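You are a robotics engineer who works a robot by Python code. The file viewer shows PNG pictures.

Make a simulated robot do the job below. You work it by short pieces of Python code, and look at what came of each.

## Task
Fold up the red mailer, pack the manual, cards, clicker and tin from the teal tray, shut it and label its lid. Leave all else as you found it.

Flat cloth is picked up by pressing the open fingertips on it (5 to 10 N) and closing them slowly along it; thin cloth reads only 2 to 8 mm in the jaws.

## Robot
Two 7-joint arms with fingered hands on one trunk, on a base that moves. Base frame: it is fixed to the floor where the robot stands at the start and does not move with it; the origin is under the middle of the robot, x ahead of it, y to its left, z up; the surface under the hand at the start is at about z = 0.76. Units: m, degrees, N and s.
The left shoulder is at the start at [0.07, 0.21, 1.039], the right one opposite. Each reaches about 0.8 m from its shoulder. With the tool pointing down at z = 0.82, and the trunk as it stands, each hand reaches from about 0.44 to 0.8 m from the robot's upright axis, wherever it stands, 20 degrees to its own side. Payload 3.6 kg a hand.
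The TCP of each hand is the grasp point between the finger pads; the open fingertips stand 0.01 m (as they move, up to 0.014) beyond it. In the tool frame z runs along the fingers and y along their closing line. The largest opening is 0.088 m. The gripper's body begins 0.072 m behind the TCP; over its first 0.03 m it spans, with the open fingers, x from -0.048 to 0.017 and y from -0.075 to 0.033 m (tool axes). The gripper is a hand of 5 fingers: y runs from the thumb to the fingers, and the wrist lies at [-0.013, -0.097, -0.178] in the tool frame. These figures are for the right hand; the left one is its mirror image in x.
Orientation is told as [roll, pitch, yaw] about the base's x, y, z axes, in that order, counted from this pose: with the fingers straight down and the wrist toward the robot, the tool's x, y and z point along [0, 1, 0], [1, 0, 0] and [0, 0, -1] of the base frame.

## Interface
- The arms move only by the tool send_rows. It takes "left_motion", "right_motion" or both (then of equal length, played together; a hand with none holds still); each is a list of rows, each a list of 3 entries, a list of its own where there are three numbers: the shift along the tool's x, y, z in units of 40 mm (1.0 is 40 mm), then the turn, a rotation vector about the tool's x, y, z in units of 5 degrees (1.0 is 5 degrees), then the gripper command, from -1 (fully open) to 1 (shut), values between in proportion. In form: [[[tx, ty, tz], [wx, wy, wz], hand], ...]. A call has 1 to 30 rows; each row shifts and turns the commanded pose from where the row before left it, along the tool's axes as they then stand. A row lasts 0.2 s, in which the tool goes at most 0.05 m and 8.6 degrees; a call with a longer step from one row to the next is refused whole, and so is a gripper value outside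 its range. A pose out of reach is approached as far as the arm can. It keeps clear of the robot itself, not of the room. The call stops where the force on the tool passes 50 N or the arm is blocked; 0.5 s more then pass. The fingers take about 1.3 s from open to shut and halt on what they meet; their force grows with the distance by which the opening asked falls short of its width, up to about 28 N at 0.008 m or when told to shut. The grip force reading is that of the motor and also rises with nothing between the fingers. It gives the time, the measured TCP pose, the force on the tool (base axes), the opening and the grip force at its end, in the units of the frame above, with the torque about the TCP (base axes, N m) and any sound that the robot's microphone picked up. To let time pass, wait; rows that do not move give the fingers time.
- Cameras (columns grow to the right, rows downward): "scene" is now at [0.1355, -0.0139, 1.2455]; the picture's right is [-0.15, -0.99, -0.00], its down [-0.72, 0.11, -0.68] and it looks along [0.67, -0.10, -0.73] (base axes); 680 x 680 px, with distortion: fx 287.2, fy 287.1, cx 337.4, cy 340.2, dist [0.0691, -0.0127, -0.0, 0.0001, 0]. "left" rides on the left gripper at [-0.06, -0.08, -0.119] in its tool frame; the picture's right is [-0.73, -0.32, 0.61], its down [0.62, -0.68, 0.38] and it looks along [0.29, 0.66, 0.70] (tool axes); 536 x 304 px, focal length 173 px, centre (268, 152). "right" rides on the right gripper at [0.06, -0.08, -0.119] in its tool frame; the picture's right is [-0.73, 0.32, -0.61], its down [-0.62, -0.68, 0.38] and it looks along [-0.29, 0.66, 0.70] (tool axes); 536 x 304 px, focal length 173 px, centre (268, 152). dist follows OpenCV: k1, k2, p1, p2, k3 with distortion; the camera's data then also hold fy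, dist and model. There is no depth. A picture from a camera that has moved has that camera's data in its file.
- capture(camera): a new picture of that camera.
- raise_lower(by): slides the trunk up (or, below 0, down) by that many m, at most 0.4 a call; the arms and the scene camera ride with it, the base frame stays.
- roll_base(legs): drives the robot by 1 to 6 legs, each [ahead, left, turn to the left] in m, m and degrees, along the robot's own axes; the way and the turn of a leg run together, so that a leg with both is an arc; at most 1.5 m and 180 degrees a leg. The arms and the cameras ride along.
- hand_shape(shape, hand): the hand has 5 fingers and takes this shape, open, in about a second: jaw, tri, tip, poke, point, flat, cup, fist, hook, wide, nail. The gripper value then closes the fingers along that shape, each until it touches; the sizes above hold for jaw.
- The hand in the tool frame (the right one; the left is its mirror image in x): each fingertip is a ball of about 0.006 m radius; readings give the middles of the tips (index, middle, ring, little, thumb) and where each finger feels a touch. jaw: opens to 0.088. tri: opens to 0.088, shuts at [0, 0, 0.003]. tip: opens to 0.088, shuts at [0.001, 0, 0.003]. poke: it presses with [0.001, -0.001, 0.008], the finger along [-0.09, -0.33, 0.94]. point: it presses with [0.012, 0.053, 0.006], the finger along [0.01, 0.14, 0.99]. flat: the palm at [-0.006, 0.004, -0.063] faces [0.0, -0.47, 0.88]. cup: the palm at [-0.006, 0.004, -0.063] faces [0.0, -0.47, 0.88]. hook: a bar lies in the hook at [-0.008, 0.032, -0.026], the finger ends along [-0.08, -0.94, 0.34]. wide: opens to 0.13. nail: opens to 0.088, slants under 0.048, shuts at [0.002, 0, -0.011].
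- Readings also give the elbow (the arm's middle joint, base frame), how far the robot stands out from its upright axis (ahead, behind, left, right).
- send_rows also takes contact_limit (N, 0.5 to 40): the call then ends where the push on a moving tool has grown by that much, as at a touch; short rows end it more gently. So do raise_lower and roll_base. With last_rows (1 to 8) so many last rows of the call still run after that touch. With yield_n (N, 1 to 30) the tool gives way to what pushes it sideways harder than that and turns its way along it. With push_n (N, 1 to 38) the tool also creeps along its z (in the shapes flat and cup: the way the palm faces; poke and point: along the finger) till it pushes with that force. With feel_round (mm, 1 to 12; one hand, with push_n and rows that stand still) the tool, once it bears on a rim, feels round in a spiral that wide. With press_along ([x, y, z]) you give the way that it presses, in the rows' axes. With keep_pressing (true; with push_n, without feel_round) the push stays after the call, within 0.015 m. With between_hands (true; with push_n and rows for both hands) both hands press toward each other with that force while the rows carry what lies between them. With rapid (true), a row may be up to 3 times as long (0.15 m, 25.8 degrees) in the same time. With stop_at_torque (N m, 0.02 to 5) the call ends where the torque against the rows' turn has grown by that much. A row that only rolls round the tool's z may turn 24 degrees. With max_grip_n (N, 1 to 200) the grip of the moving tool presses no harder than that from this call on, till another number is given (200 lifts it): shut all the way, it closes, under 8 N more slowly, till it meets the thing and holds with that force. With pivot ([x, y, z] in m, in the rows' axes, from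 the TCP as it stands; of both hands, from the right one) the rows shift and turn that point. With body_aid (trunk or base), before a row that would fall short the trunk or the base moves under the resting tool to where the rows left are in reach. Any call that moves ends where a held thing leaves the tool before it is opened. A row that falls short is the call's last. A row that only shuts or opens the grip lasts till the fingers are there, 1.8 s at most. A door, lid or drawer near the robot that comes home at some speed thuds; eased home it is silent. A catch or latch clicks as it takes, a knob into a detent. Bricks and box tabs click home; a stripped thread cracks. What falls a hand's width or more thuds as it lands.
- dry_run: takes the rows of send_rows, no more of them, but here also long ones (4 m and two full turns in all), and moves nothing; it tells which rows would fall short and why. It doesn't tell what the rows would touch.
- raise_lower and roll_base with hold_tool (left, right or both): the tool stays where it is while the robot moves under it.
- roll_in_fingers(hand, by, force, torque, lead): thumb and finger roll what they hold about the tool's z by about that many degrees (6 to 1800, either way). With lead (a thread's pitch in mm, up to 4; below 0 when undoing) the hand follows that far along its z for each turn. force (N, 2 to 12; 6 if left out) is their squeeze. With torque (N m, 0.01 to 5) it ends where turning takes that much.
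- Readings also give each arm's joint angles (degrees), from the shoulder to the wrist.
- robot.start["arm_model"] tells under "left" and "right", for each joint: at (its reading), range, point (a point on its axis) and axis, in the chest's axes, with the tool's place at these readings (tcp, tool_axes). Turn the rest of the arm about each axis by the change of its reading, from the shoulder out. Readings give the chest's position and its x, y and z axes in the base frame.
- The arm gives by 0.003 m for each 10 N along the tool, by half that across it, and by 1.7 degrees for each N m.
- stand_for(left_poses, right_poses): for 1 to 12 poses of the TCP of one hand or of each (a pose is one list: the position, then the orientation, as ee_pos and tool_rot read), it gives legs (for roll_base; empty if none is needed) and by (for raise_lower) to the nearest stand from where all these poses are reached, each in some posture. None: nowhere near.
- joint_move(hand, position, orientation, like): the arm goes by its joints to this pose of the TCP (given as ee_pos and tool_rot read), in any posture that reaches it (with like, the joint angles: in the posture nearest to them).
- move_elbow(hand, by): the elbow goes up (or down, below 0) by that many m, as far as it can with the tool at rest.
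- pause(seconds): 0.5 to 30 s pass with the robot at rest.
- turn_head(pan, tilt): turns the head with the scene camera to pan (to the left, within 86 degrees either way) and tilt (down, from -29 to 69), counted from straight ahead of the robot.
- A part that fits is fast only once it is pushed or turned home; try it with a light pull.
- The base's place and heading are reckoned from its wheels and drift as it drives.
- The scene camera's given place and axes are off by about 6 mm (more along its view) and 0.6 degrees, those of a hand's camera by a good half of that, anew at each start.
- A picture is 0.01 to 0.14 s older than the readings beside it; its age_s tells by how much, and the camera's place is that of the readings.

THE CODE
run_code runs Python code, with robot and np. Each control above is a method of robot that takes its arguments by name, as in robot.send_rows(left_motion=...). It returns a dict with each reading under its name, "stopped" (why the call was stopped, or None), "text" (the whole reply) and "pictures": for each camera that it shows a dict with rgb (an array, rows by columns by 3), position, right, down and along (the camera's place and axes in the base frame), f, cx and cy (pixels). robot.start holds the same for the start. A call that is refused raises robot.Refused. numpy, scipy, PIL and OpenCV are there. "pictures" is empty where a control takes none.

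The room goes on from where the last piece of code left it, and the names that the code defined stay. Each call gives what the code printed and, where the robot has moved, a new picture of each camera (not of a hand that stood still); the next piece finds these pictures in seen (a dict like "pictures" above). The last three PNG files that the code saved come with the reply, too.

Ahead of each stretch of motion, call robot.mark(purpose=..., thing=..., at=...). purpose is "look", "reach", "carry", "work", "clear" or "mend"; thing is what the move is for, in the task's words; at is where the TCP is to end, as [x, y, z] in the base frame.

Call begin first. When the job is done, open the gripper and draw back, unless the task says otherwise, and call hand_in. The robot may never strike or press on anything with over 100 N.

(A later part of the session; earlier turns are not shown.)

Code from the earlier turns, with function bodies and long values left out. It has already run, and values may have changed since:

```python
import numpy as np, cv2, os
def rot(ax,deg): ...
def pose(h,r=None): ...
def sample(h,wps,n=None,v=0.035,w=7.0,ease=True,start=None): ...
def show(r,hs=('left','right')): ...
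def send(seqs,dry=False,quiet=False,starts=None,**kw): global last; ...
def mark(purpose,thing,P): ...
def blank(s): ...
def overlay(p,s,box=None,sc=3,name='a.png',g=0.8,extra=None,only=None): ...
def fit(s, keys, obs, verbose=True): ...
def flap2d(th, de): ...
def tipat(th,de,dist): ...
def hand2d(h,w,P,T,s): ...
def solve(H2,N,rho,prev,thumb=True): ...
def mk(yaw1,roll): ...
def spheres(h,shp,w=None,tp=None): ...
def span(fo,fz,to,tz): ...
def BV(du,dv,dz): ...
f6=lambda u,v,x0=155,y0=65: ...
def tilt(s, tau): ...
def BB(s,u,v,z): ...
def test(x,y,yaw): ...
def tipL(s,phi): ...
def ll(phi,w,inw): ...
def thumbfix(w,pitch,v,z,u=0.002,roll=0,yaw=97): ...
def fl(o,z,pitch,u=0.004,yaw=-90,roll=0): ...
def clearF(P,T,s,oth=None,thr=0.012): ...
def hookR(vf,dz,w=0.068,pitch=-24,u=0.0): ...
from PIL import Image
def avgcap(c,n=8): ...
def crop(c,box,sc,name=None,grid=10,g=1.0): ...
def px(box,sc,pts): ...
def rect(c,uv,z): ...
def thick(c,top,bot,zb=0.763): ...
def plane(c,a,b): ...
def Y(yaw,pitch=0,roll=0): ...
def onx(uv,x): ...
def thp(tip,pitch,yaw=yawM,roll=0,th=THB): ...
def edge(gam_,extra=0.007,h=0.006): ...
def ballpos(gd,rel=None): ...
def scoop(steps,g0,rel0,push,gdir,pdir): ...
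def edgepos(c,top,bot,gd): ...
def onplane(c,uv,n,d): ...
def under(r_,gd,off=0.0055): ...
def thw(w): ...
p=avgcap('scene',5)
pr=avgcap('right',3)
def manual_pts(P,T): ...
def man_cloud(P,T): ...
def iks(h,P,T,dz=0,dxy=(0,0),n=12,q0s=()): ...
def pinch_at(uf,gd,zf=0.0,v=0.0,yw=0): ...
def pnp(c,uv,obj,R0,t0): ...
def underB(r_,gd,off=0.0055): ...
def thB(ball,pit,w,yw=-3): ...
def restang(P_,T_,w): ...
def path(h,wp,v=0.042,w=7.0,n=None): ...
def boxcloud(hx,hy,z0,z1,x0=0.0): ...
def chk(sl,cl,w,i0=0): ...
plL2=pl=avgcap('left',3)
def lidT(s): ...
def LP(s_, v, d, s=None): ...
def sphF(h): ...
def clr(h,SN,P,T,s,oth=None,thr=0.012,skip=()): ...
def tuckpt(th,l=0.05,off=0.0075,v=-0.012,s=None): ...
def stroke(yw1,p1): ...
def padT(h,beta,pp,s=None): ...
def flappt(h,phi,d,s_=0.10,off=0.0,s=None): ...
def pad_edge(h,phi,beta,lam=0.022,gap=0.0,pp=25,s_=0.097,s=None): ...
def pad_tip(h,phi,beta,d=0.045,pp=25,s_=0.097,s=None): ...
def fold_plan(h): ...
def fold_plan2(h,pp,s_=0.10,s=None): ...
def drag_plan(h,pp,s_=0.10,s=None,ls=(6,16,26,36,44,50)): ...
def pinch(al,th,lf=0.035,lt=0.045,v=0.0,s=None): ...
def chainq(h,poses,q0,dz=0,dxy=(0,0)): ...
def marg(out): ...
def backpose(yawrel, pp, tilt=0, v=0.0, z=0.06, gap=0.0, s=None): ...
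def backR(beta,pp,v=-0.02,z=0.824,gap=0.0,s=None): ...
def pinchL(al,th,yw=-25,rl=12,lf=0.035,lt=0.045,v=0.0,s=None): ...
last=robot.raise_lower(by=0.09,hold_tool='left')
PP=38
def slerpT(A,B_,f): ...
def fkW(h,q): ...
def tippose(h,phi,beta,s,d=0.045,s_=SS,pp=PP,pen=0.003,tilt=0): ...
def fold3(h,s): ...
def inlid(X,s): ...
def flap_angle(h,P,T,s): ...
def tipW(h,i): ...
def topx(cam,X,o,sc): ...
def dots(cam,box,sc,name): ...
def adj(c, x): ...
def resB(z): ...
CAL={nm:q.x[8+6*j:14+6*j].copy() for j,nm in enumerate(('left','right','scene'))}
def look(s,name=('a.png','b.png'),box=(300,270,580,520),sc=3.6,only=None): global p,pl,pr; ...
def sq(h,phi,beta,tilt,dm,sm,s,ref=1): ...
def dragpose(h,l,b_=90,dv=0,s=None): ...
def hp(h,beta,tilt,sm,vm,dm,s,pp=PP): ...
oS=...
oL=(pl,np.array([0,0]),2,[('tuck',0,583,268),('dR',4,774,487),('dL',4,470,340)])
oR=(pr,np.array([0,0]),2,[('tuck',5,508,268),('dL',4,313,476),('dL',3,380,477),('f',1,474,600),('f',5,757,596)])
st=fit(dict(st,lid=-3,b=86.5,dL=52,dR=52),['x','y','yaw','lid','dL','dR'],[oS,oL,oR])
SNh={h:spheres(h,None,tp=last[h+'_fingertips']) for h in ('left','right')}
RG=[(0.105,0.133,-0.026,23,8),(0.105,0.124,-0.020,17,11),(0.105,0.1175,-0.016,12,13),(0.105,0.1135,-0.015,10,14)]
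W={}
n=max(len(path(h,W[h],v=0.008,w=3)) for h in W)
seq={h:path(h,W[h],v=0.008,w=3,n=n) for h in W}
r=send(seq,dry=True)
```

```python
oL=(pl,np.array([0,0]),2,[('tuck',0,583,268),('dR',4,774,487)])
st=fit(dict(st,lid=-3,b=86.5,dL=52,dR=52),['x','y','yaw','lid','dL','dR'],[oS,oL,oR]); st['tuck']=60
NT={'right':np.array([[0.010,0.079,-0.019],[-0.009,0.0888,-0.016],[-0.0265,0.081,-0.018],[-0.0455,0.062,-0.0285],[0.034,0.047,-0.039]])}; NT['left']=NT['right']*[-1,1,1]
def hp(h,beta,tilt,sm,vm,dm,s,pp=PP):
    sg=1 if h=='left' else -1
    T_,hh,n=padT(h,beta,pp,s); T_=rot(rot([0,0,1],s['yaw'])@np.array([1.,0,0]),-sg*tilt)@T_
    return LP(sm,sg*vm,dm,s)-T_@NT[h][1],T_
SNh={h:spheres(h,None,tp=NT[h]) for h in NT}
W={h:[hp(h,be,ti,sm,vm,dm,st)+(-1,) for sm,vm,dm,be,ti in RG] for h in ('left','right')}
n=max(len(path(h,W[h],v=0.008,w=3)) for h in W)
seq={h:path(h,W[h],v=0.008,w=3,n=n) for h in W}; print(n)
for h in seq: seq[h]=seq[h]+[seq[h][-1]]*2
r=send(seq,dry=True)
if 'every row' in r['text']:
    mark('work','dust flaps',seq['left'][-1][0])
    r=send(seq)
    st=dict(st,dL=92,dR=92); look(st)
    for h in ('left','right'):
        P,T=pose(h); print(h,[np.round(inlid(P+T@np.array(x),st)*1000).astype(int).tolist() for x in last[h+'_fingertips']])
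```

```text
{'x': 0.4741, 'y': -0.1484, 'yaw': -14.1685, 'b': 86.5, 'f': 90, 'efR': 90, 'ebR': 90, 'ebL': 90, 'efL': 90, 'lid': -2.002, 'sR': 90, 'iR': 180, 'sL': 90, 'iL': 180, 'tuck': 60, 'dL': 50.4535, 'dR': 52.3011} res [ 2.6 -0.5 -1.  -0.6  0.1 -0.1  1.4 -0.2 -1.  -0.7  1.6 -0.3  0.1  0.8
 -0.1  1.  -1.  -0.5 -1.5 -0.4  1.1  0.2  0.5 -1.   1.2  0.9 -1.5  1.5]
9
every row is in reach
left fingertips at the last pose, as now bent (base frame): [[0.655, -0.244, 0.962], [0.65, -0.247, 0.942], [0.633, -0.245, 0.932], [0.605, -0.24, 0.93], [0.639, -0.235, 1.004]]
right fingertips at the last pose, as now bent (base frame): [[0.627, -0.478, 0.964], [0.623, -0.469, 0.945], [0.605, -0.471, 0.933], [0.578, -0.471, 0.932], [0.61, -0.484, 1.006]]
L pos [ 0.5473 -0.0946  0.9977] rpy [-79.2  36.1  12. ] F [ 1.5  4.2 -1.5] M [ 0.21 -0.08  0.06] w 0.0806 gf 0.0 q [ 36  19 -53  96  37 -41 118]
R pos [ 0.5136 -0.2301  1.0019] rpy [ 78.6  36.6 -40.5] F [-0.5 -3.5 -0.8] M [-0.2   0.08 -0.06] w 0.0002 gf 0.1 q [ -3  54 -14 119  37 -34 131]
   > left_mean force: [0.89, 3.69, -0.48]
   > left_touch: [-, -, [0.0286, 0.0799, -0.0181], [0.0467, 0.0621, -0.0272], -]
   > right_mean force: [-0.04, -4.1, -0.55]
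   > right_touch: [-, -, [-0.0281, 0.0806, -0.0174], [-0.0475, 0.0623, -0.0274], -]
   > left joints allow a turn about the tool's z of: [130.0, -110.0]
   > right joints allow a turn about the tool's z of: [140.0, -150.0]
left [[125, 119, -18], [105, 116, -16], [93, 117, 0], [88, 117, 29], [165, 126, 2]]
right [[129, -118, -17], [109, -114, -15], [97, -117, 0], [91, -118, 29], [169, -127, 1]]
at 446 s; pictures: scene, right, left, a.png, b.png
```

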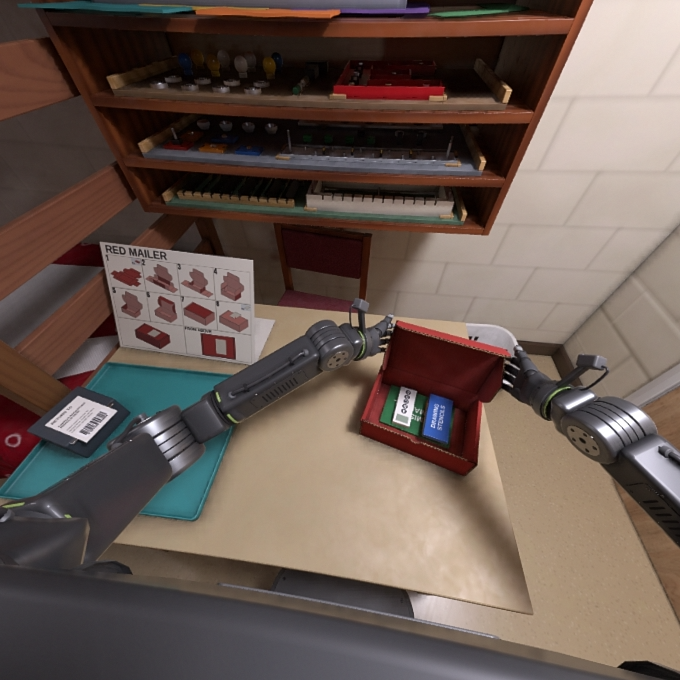

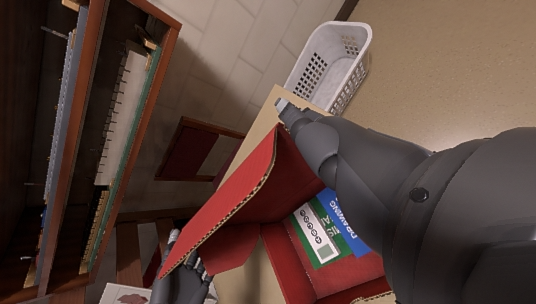

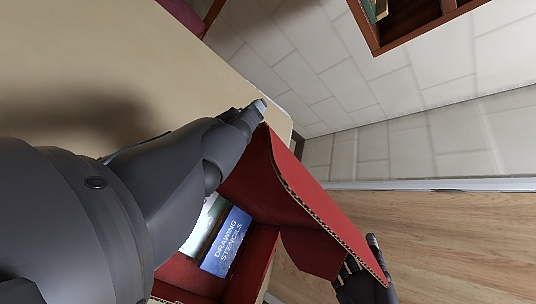

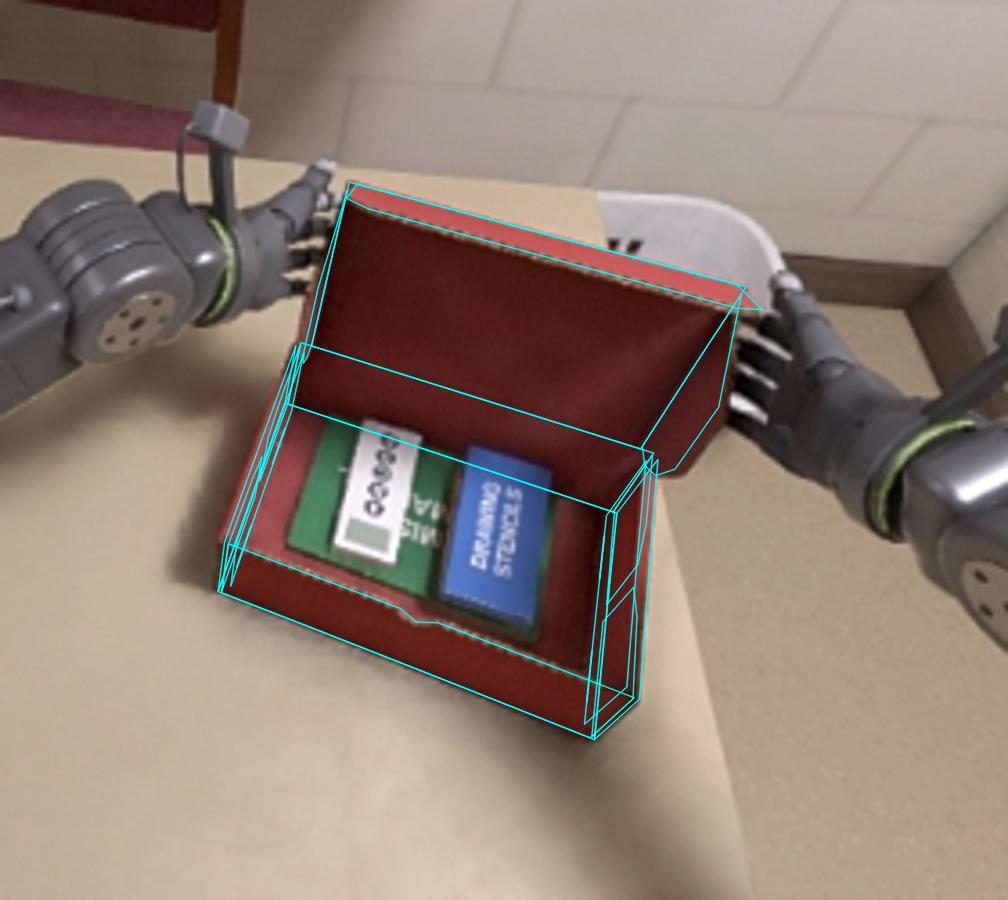

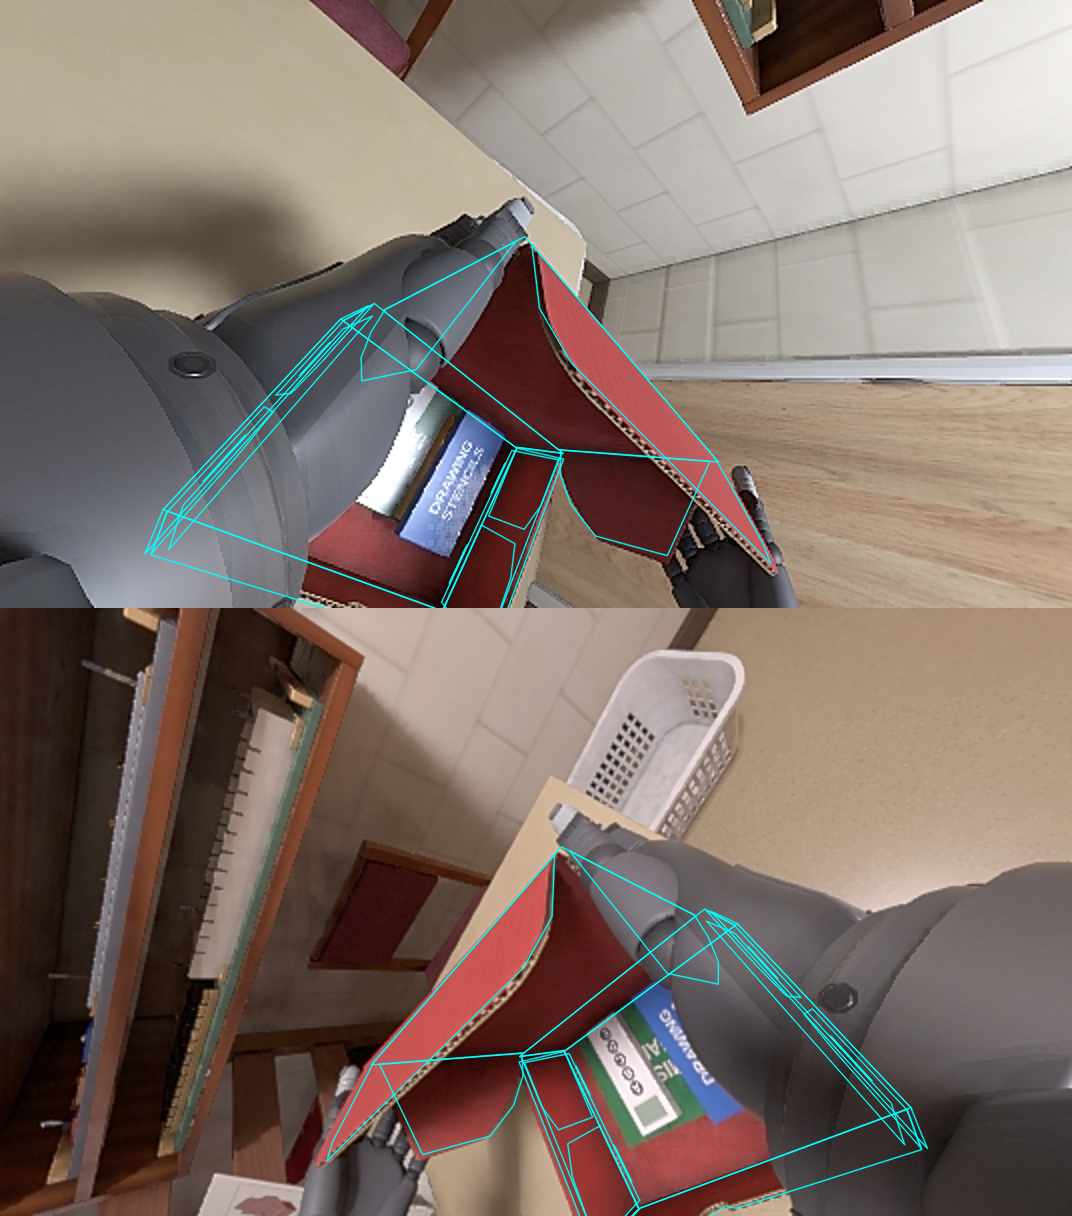

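```python
st=dict(st,x=0.473,y=-0.148)
DR={}
for h,dv in (('left',-0.003),('right',0.003)):
    P,T=pose(h); m=0.65*np.array(last[h+'_fingertips'][2])+0.35*np.array(last[h+'_fingertips'][1])
    c=inlid(P+T@m,st)+[0,dv,0]; DR[h]=(T,m,c); print(h,np.round(c,4))
def dragpose(h,l,b_=90,dv=0,ds=0,s=None):
    T,m,c=DR[h]; sg=1 if h=='left' else -1
    return LP(c[0]+ds,c[1]+sg*dv,c[2],dict(s or st,lid=l,b=b_))-T@m,T,-1
seq={}
for h in DR:
    a0=dragpose(h,st['lid'],st['b'],ds=-0.001)
    seq[h]=sample(h,[a0],n=2,ease=False)+sample(h,[dragpose(h,2,88.5,ds=-0.003),dragpose(h,10,90,ds=-0.003),dragpose(h,21,90,ds=-0.003)],n=10,start=a0[:2])
r=send(seq,dry=True)
if 'every row' in r['text']:
    mark('work','mailer lid',seq['left'][-1][0])
    r=send(seq)
    st=dict(st,lid=21,b=90,dL=95,dR=95); look(st)
    for h in ('left','right'):
        P,T=pose(h); print(h,[np.round(inlid(P+T@np.array(x),st)*1000).astype(int).tolist() for x in last[h+'_fingertips']])
```

```text
left [ 0.0971  0.1136 -0.0068]
right [ 0.1009 -0.1127 -0.0063]
every row is in reach
left fingertips at the last pose, as now bent (base frame): [[0.606, -0.241, 0.957], [0.602, -0.244, 0.936], [0.585, -0.241, 0.926], [0.556, -0.237, 0.925], [0.591, -0.232, 0.999]]
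right fingertips at the last pose, as now bent (base frame): [[0.578, -0.469, 0.958], [0.574, -0.464, 0.938], [0.557, -0.464, 0.928], [0.529, -0.462, 0.925], [0.561, -0.476, 0.999]]
L pos [ 0.5024 -0.0829  0.9933] rpy [-78.6  35.7  12.4] F [1.9 7.  1.8] M [ 0.52 -0.14  0.2 ] w 0.0806 gf 0.0 q [ 28  22 -51 106  30 -44 122]
R pos [ 0.4653 -0.2175  0.9955] rpy [ 78.3  35.6 -40.7] F [ 1.2 -7.3  2.4] M [-0.59 -0.07 -0.09] w 0.0002 gf 0.1 q [-16  52  -8 128  28 -34 135]
   > left_touch: [-, -, [0.0276, 0.0782, -0.0188], [0.0468, 0.0629, -0.0269], -]
   > right_touch: [-, -, [-0.0282, 0.08, -0.0192], [-0.0465, 0.0625, -0.027], -]
   > left joints allow a turn about the tool's z of: [150.0, -130.0]
   > right joints allow a turn about the tool's z of: [150.0, -350.0]
left [[114, 120, -33], [97, 117, -22], [95, 116, -2], [102, 117, 25], [160, 126, -33]]
right [[119, -119, -31], [99, -117, -20], [98, -116, 0], [105, -117, 27], [162, -126, -31]]
at 449 s; pictures: scene, right, left, a.png, b.png
```

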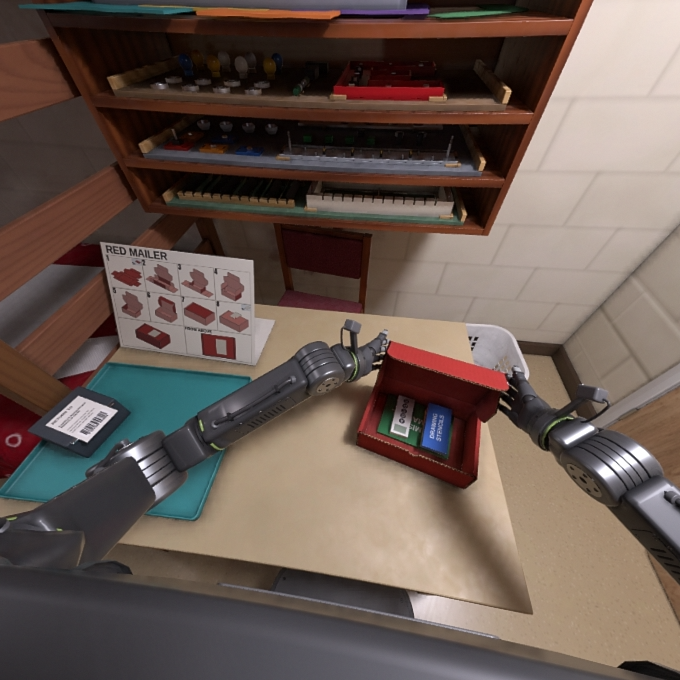

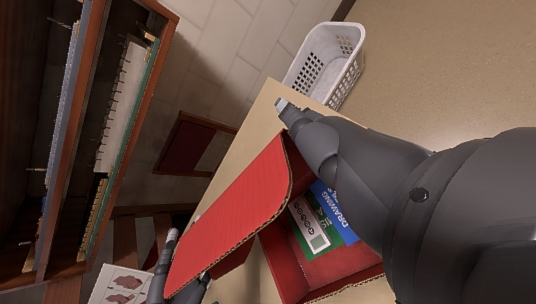

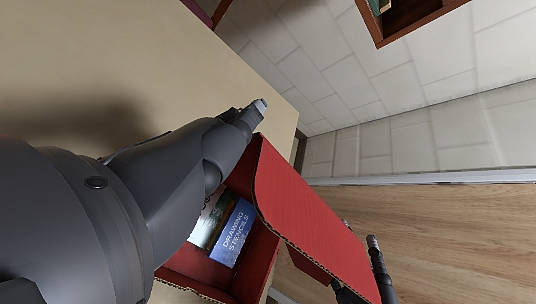

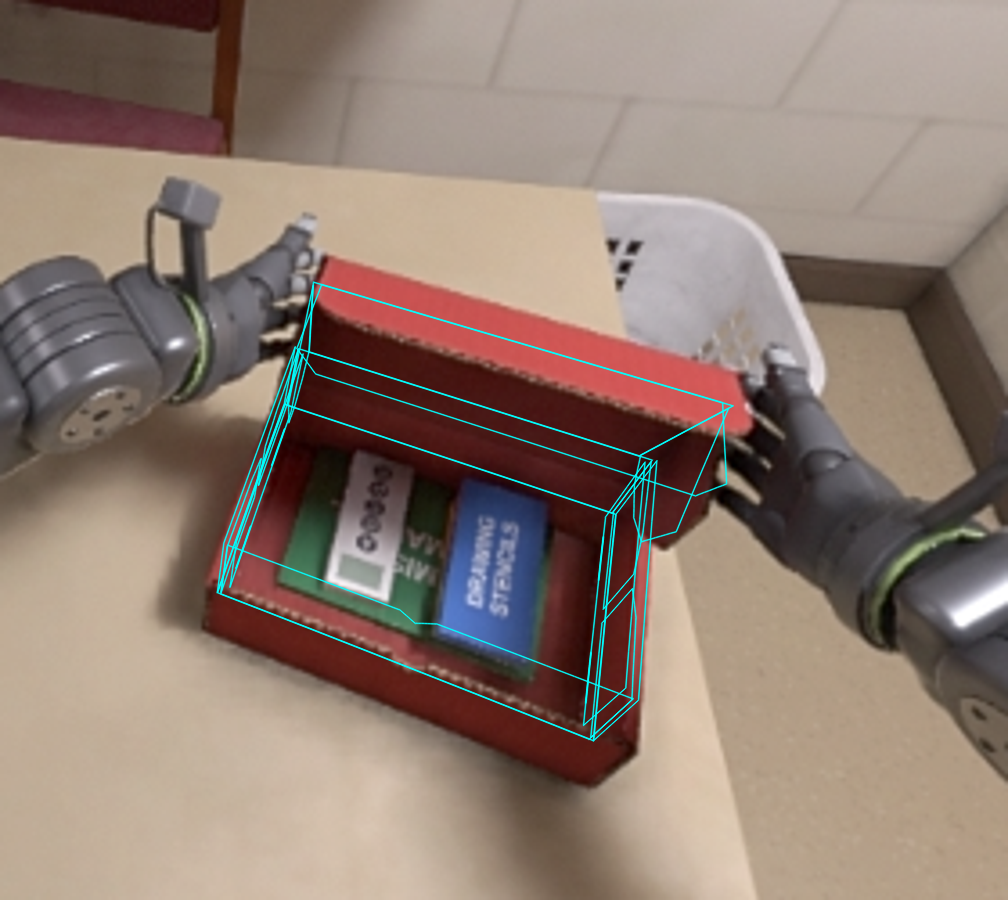

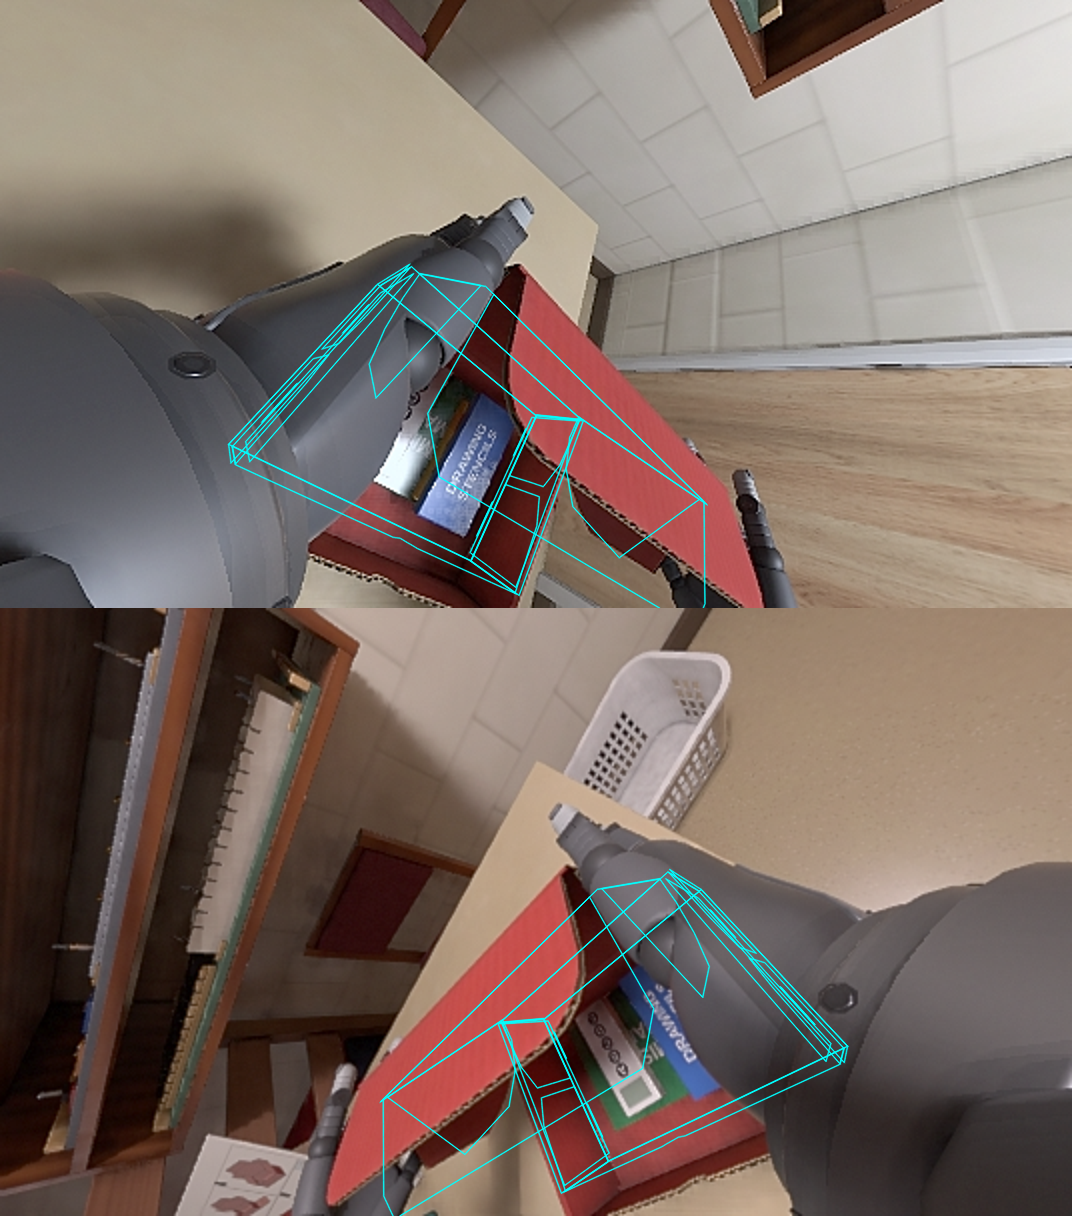

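```python
oS=(p,np.array([300,270]),3.6,[('tuck',0,328,257),('tuck',5,738,371),('base',0,204,628),('base',1,591,785),('f',5,638,750),('f',1,208,584),('dR',4,708,518),('dR',3,664,546)])
oL=(pl,np.array([0,0]),2,[('tuck',0,522,266),('dR',4,657,571)])
oR=(pr,np.array([0,0]),2,[('tuck',5,570,259),('dL',4,422,560)])
st=fit(dict(st,lid=7,b=90,dL=92,dR=92),['x','y','yaw','lid','dL','dR'],[oS,oL,oR]); st['tuck']=60
last=robot.pause(seconds=0.6); show(last)
for h in ('left','right'):
    P,T=pose(h); print(h,[np.round(inlid(P+T@np.array(x),st)*1000).astype(int).tolist() for x in last[h+'_fingertips']])
overlay(p,st,(300,270,580,520),3.6,'a.png'); Image.fromarray(np.vstack([overlay(pl,st,None,2,None),overlay(pr,st,None,2,None)])).save('b.png')
```

```text
{'x': 0.4468, 'y': -0.1429, 'yaw': -14.4278, 'b': 90, 'f': 90, 'efR': 90, 'ebR': 90, 'ebL': 90, 'efL': 90, 'lid': 5.7872, 'sR': 90, 'iR': 180, 'sL': 90, 'iL': 180, 'tuck': 60, 'dL': 79.9737, 'dR': 90.8623} res [ 1.3 -0.  -0.9  0.7  0.6  0.1 -0.1  0.4 -1.9 -0.6  2.1 -0.3  0.1 -1.6
  0.4  1.4  1.4  1.4 -1.   0.6 -2.5  0.5  0.1  0.3]
L pos [ 0.5024 -0.083   0.9933] rpy [-78.6  35.7  12.4] F [1.6 6.3 2. ] M [ 0.43 -0.19  0.17] w 0.0806 gf 0.0 q [ 28  22 -51 106  30 -44 122]
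R pos [ 0.4652 -0.2176  0.9955] rpy [ 78.3  35.6 -40.6] F [-0.2 -6.9  1.7] M [-0.54 -0.07 -0.13] w 0.0002 gf 0.0 q [-16  52  -8 128  28 -34 135]
   > left_mean force: [1.13, 6.99, 0.99]
   > left_touch: [-, -, [0.029, 0.0784, -0.0182], [0.0461, 0.0624, -0.0264], -]
   > right_mean force: [0.89, -7.04, 1.48]
   > right_touch: [-, -, [-0.0294, 0.0806, -0.0179], [-0.0464, 0.0626, -0.0275], -]
left [[116, 122, -28], [97, 119, -22], [90, 118, -3], [89, 118, 25], [160, 128, -15]]
right [[120, -117, -25], [99, -116, -20], [91, -115, -2], [92, -115, 27], [162, -124, -14]]
at 449 s; pictures: scene, a.png, b.png
```

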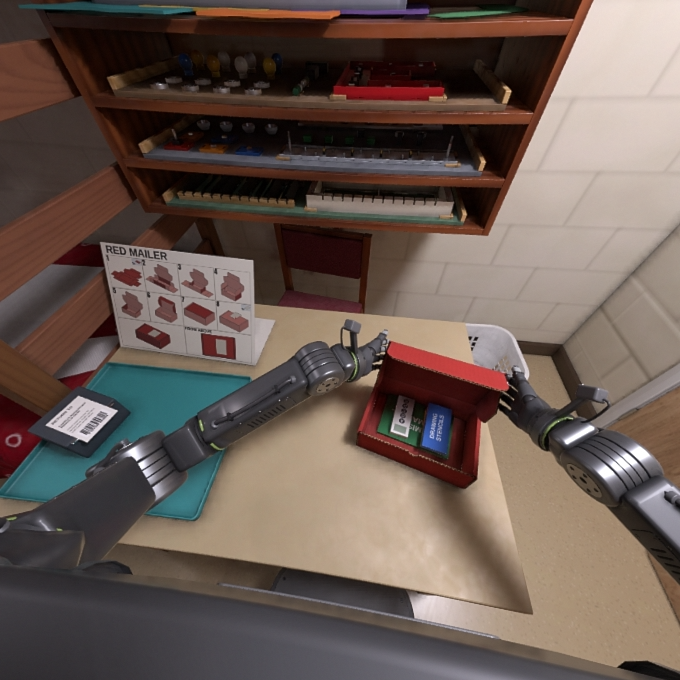

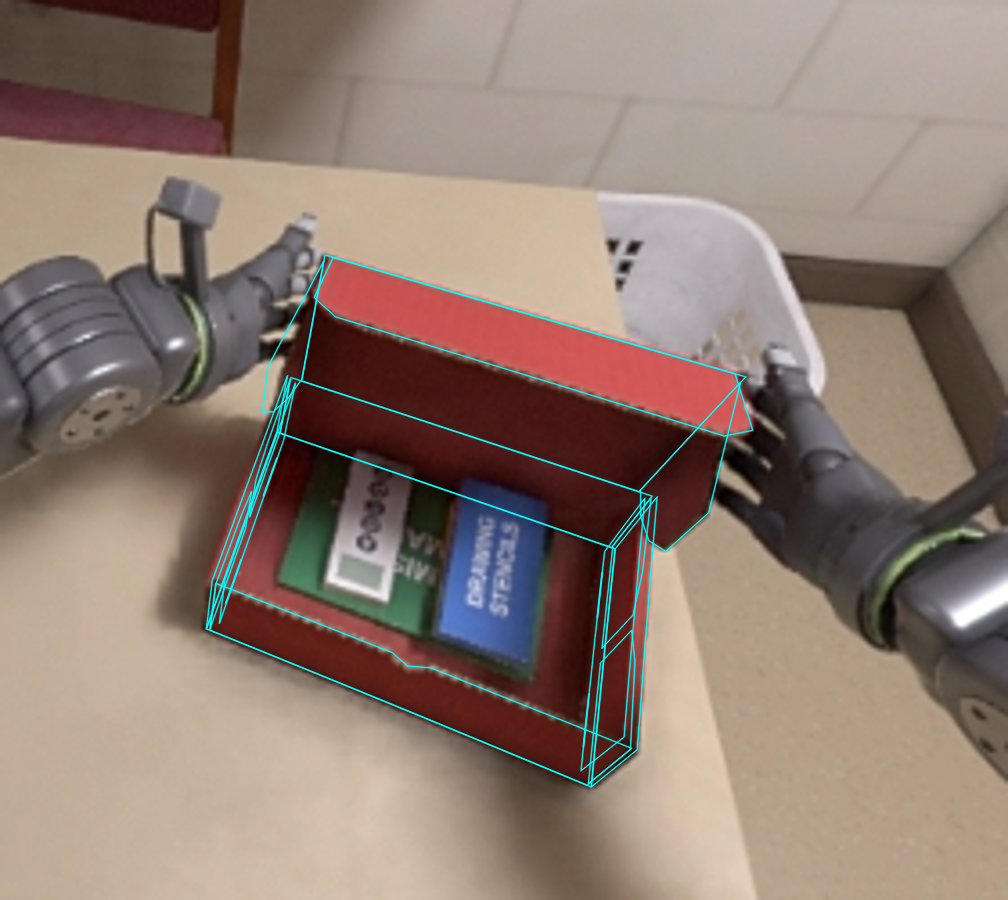

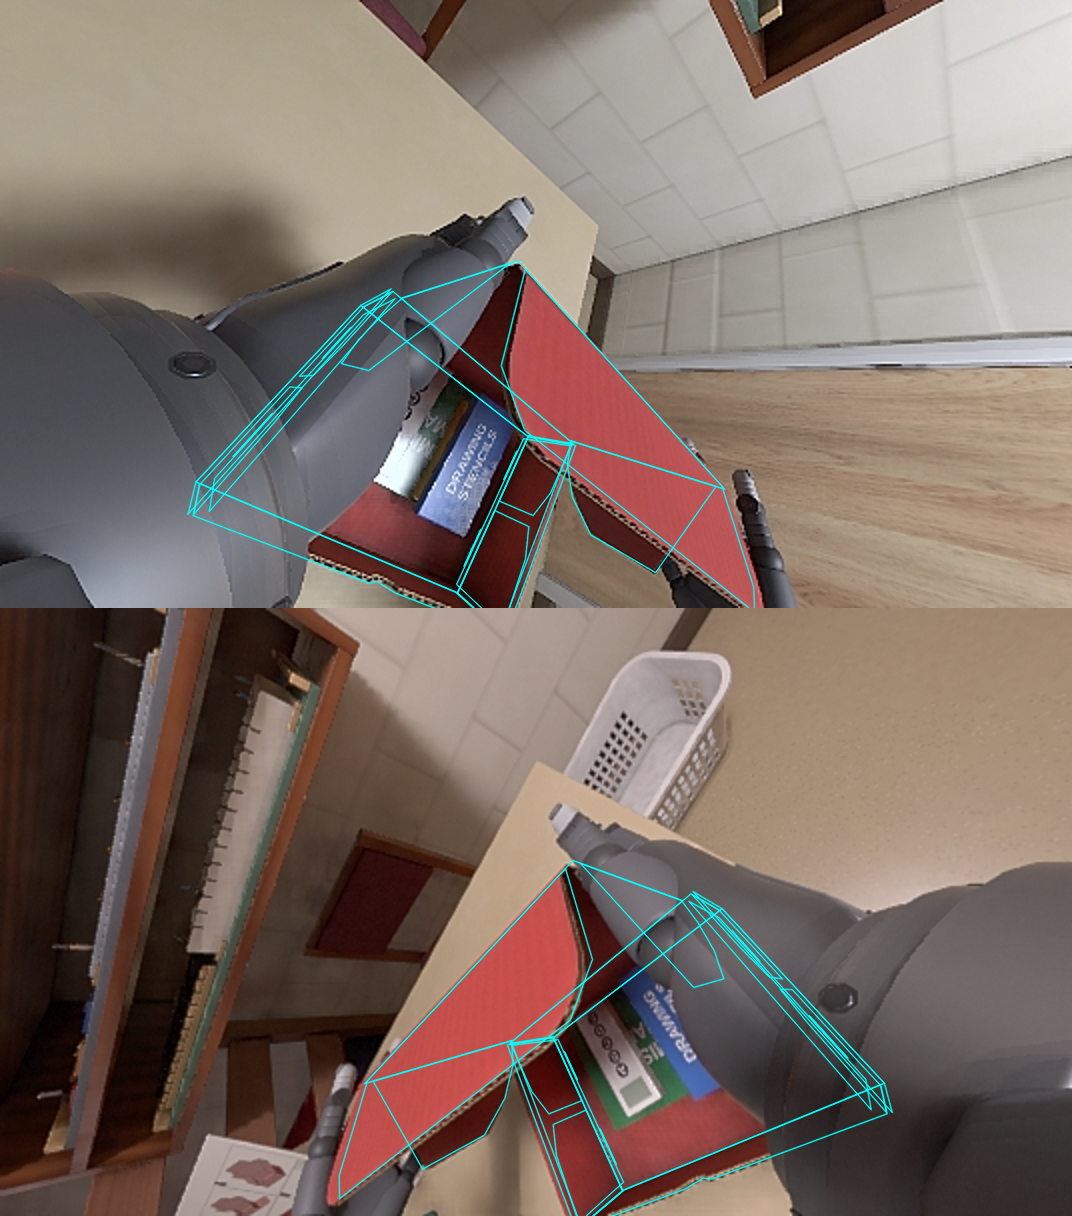

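```python
st=dict(st,y=-0.1418,dL=90,dR=91)
DR={}
for h,dv in (('left',-0.003),('right',0.0025)):
    P,T=pose(h); m=np.array(last[h+'_fingertips'][2])
    c=inlid(P+T@m,st)+[0,dv,0]; DR[h]=(T,m,c); print(h,np.round(c,4))
seq={}
for h in DR:
    a0=dragpose(h,st['lid'],90,ds=-0.005)
    seq[h]=sample(h,[a0],n=3,ease=False)+sample(h,[dragpose(h,11,90,ds=-0.007),dragpose(h,17,90,ds=-0.008),dragpose(h,24,90,ds=-0.008)],n=9,start=a0[:2])
    seq[h]+=[seq[h][-1]]*3
r=send(seq,dry=True)
if 'every row' in r['text']:
    mark('work','mailer lid',seq['left'][-1][0])
    r=send(seq)
    st=dict(st,lid=24,b=90,dL=95,dR=95); look(st)
    for h in ('left','right'):
        P,T=pose(h); print(h,[np.round(inlid(P+T@np.array(x),st)*1000).astype(int).tolist() for x in last[h+'_fingertips']])
```

```text
left [ 0.0899  0.1135 -0.0028]
right [ 0.0908 -0.1137 -0.002 ]
every row is in reach
left fingertips at the last pose, as now bent (base frame): [[0.581, -0.241, 0.943], [0.577, -0.244, 0.923], [0.559, -0.244, 0.913], [0.532, -0.238, 0.911], [0.566, -0.232, 0.985]]
right fingertips at the last pose, as now bent (base frame): [[0.553, -0.464, 0.944], [0.55, -0.461, 0.923], [0.533, -0.459, 0.914], [0.504, -0.456, 0.912], [0.537, -0.47, 0.986]]
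L pos [ 0.4765 -0.0809  0.9798] rpy [-78.7  35.6  12.2] F [1.8 6.7 1.6] M [ 0.48 -0.23  0.1 ] w 0.0806 gf 0.1 q [ 24  24 -51 110  27 -44 123]
R pos [ 0.4418 -0.2095  0.9819] rpy [ 78.1  35.4 -40.8] F [-1.3 -8.6  2.3] M [-0.75 -0.09 -0.1 ] w 0.0002 gf 0.1 q [-22  50  -7 130  24 -33 135]
   > left_mean force: [1.29, 6.62, 1.63]
   > left_touch: [-, -, [0.0286, 0.0778, -0.0214], [0.0466, 0.063, -0.028], -]
   > right_mean force: [1.1, -8.51, 2.89]
   > right_touch: [-, -, [-0.0293, 0.0802, -0.0192], [-0.0452, 0.0625, -0.0284], -]
   > left joints allow a turn about the tool's z of: [150.0, -150.0]
   > right joints allow a turn about the tool's z of: [150.0, -360.0]
left [[100, 116, -34], [84, 113, -23], [80, 113, -2], [90, 115, 25], [145, 122, -36]]
right [[104, -116, -34], [85, -115, -23], [84, -113, -2], [93, -116, 24], [147, -124, -36]]
at 453 s; pictures: scene, right, left, a.png, b.png
```

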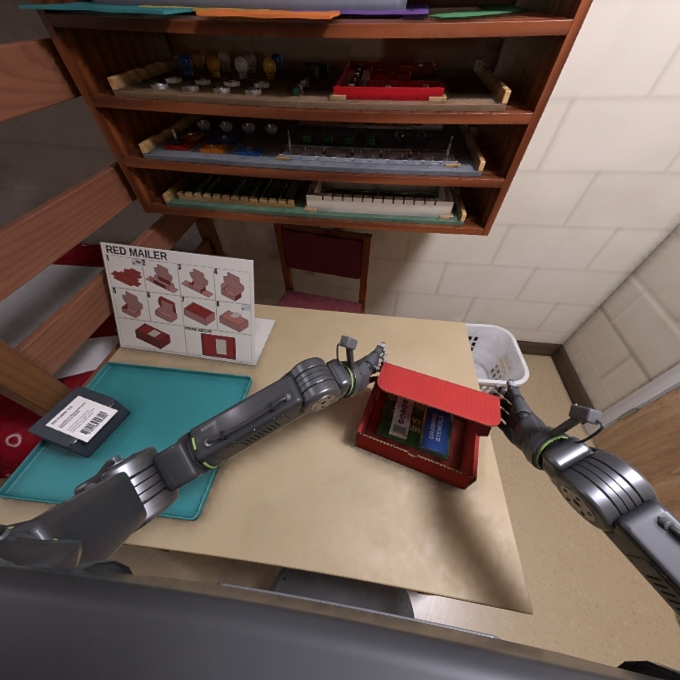

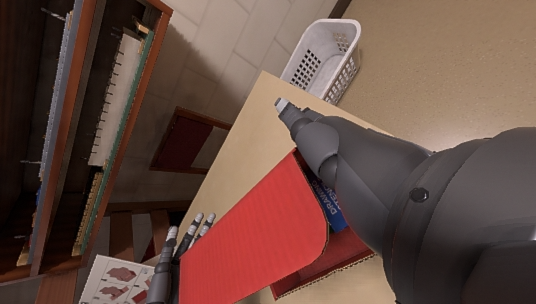

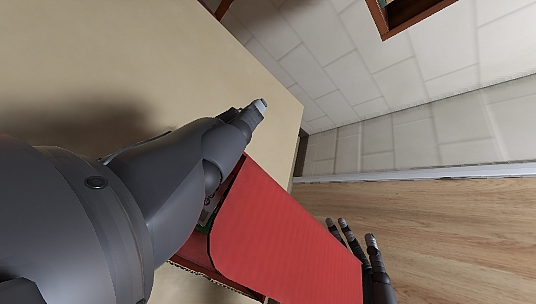

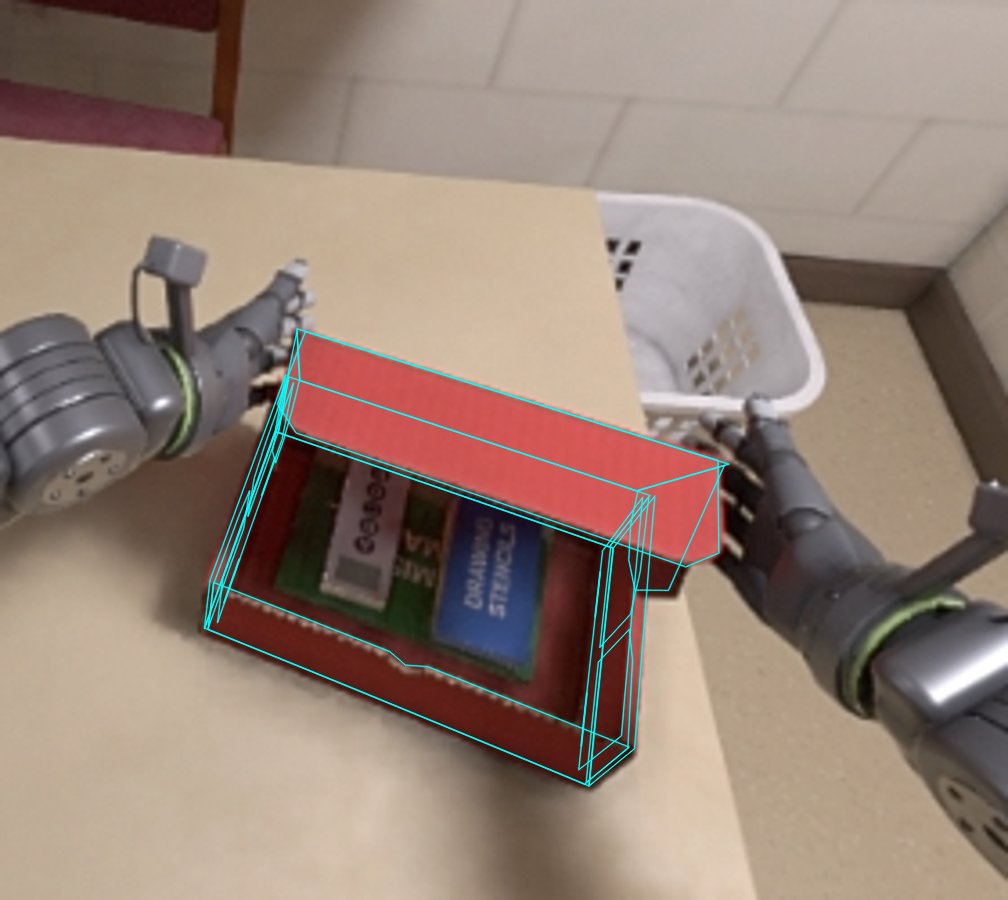

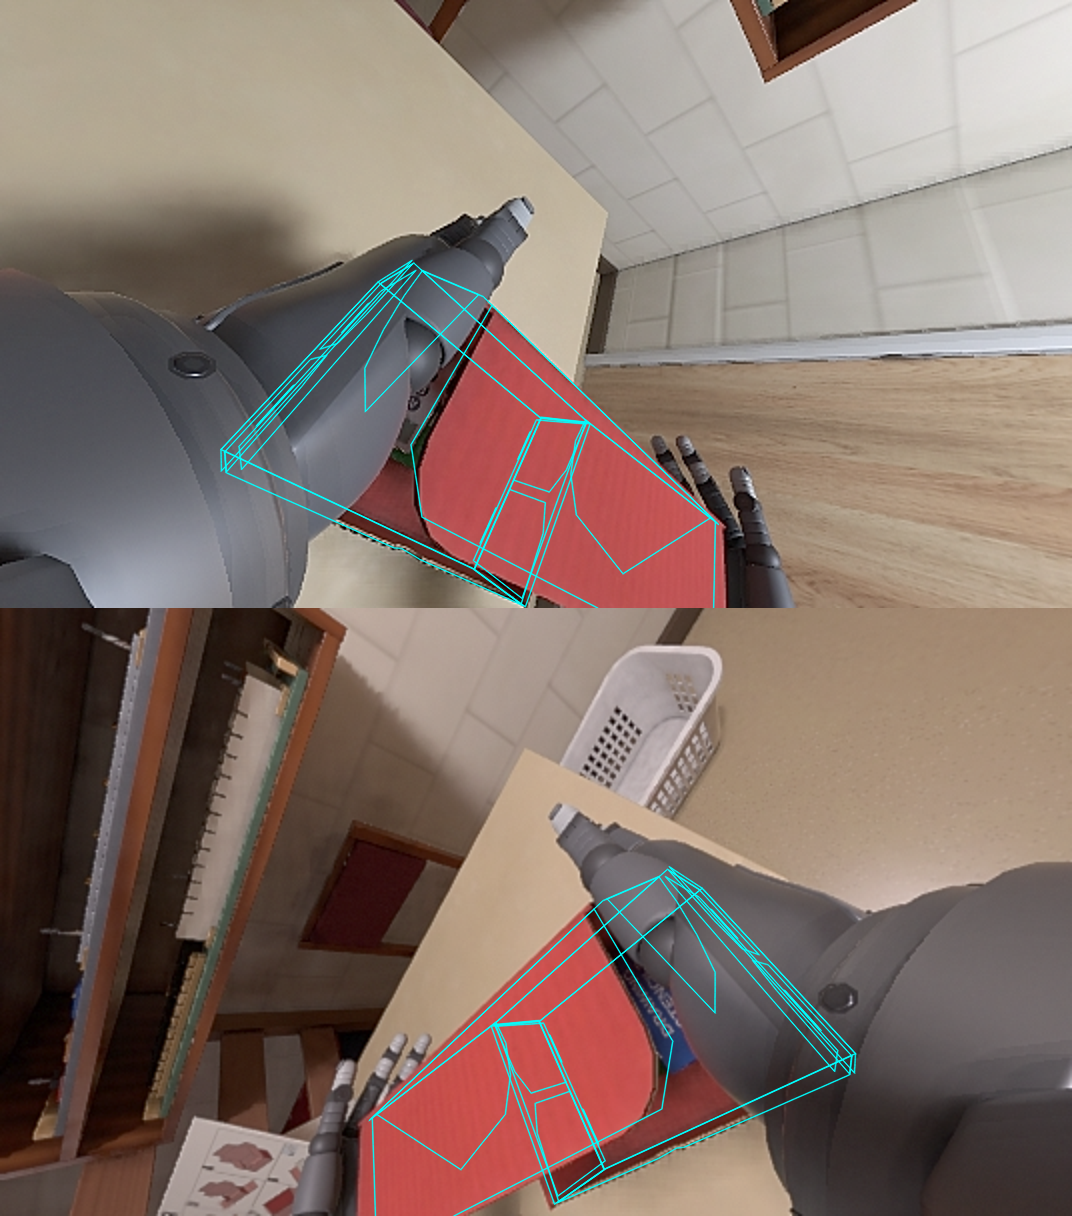

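```python
pa=adj(avgcap('scene',4),CAL['scene']) if 'position' in avgcap('scene',1) else p
crop(pa,(350,355,420,440),10,'c1.png',g=0.7); crop(pa,(455,395,525,480),10,'c2.png',g=0.7)
print([topx(pa,blank(dict(st,dR=a))['dR'][1][4],(455,395),10) for a in (80,85,90,95)],[topx(pa,blank(dict(st,dR=a))['dR'][1][3],(455,395),10) for a in (80,85,90,95)])
print([topx(pa,blank(dict(st,dL=a))['dL'][1][4],(350,355),10) for a in (80,85,90,95)])
for h in ('left','right'):
    P,T=pose(h); m=np.array(last[h+'_fingertips'][2]); DR[h]=(T,m,inlid(P+T@m,st)); SNh[h]=spheres(h,None,tp=last[h+'_fingertips'])
    for l in (24,32,40,48,56,62):
        P2,T2,_=dragpose(h,l); s_=dict(st,lid=l,dL=90,dR=90)
        print(h,l,np.round(P2,3),clr(h,SNh[h],P2,T2,s_,thr=0.012),[np.round(inlid(P2+T2@np.array(x),s_)*1000).astype(int).tolist() for x in last[h+'_fingertips'][2:4]])
```

```text
[array([410., 422.]), array([374., 414.]), array([339., 403.]), array([306., 389.])] [array([306., 417.]), array([274., 410.]), array([243., 400.]), array([212., 388.])]
[array([176., 371.]), array([201., 384.]), array([228., 394.]), array([255., 402.])]
left 24 [ 0.477 -0.081  0.98 ] ['lid:f2_8 -5', 'tuck:th_2 7', 'dL:f2_8 -5'] [[80, 113, -2], [90, 115, 25]]
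left 32 [ 0.467 -0.078  0.975] ['lid:f2_8 -5', 'tuck:palm 11', 'dL:f2_8 -5'] [[80, 113, -2], [93, 115, 23]]
left 40 [ 0.458 -0.076  0.968] ['lid:f2_8 -5', 'tuck:palm 10', 'dL:f2_8 -5'] [[80, 113, -2], [97, 115, 21]]
left 48 [ 0.45  -0.074  0.961] ['lid:f2_8 -5', 'tuck:palm 9', 'dL:f2_8 -5'] [[80, 113, -2], [100, 115, 18]]
left 56 [ 0.443 -0.072  0.952] ['lid:f2_8 -5', 'tuck:palm 9', 'dL:f2_8 -5'] [[80, 113, -2], [103, 115, 16]]
left 62 [ 0.439 -0.071  0.945] ['lid:f2_8 -5', 'tuck:palm 10', 'dL:f2_8 -5'] [[80, 113, -2], [104, 115, 13]]
right 24 [ 0.442 -0.209  0.982] ['lid:f2_8 -4', 'tuck:th_2 10', 'dR:f2_8 -4'] [[84, -113, -2], [93, -116, 24]]
right 32 [ 0.432 -0.207  0.977] ['lid:f2_8 -4', 'tuck:palm 11', 'dR:f2_8 -4'] [[84, -113, -2], [97, -116, 23]]
right 40 [ 0.422 -0.204  0.97 ] ['lid:f2_8 -4', 'tuck:palm 11', 'dR:f2_8 -4'] [[84, -113, -2], [100, -116, 21]]
right 48 [ 0.414 -0.202  0.962] ['lid:f2_8 -4', 'tuck:palm 10', 'dR:f2_8 -4'] [[84, -113, -2], [103, -116, 18]]
right 56 [ 0.407 -0.2    0.953] ['lid:f2_8 -4', 'tuck:palm 10', 'dR:f2_8 -4'] [[84, -113, -2], [106, -116, 15]]
right 62 [ 0.402 -0.199  0.946] ['lid:f2_8 -4', 'tuck:palm 11', 'dR:f2_8 -4'] [[84, -113, -2], [107, -116, 13]]
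at 453 s; pictures: c1.png, c2.png
```

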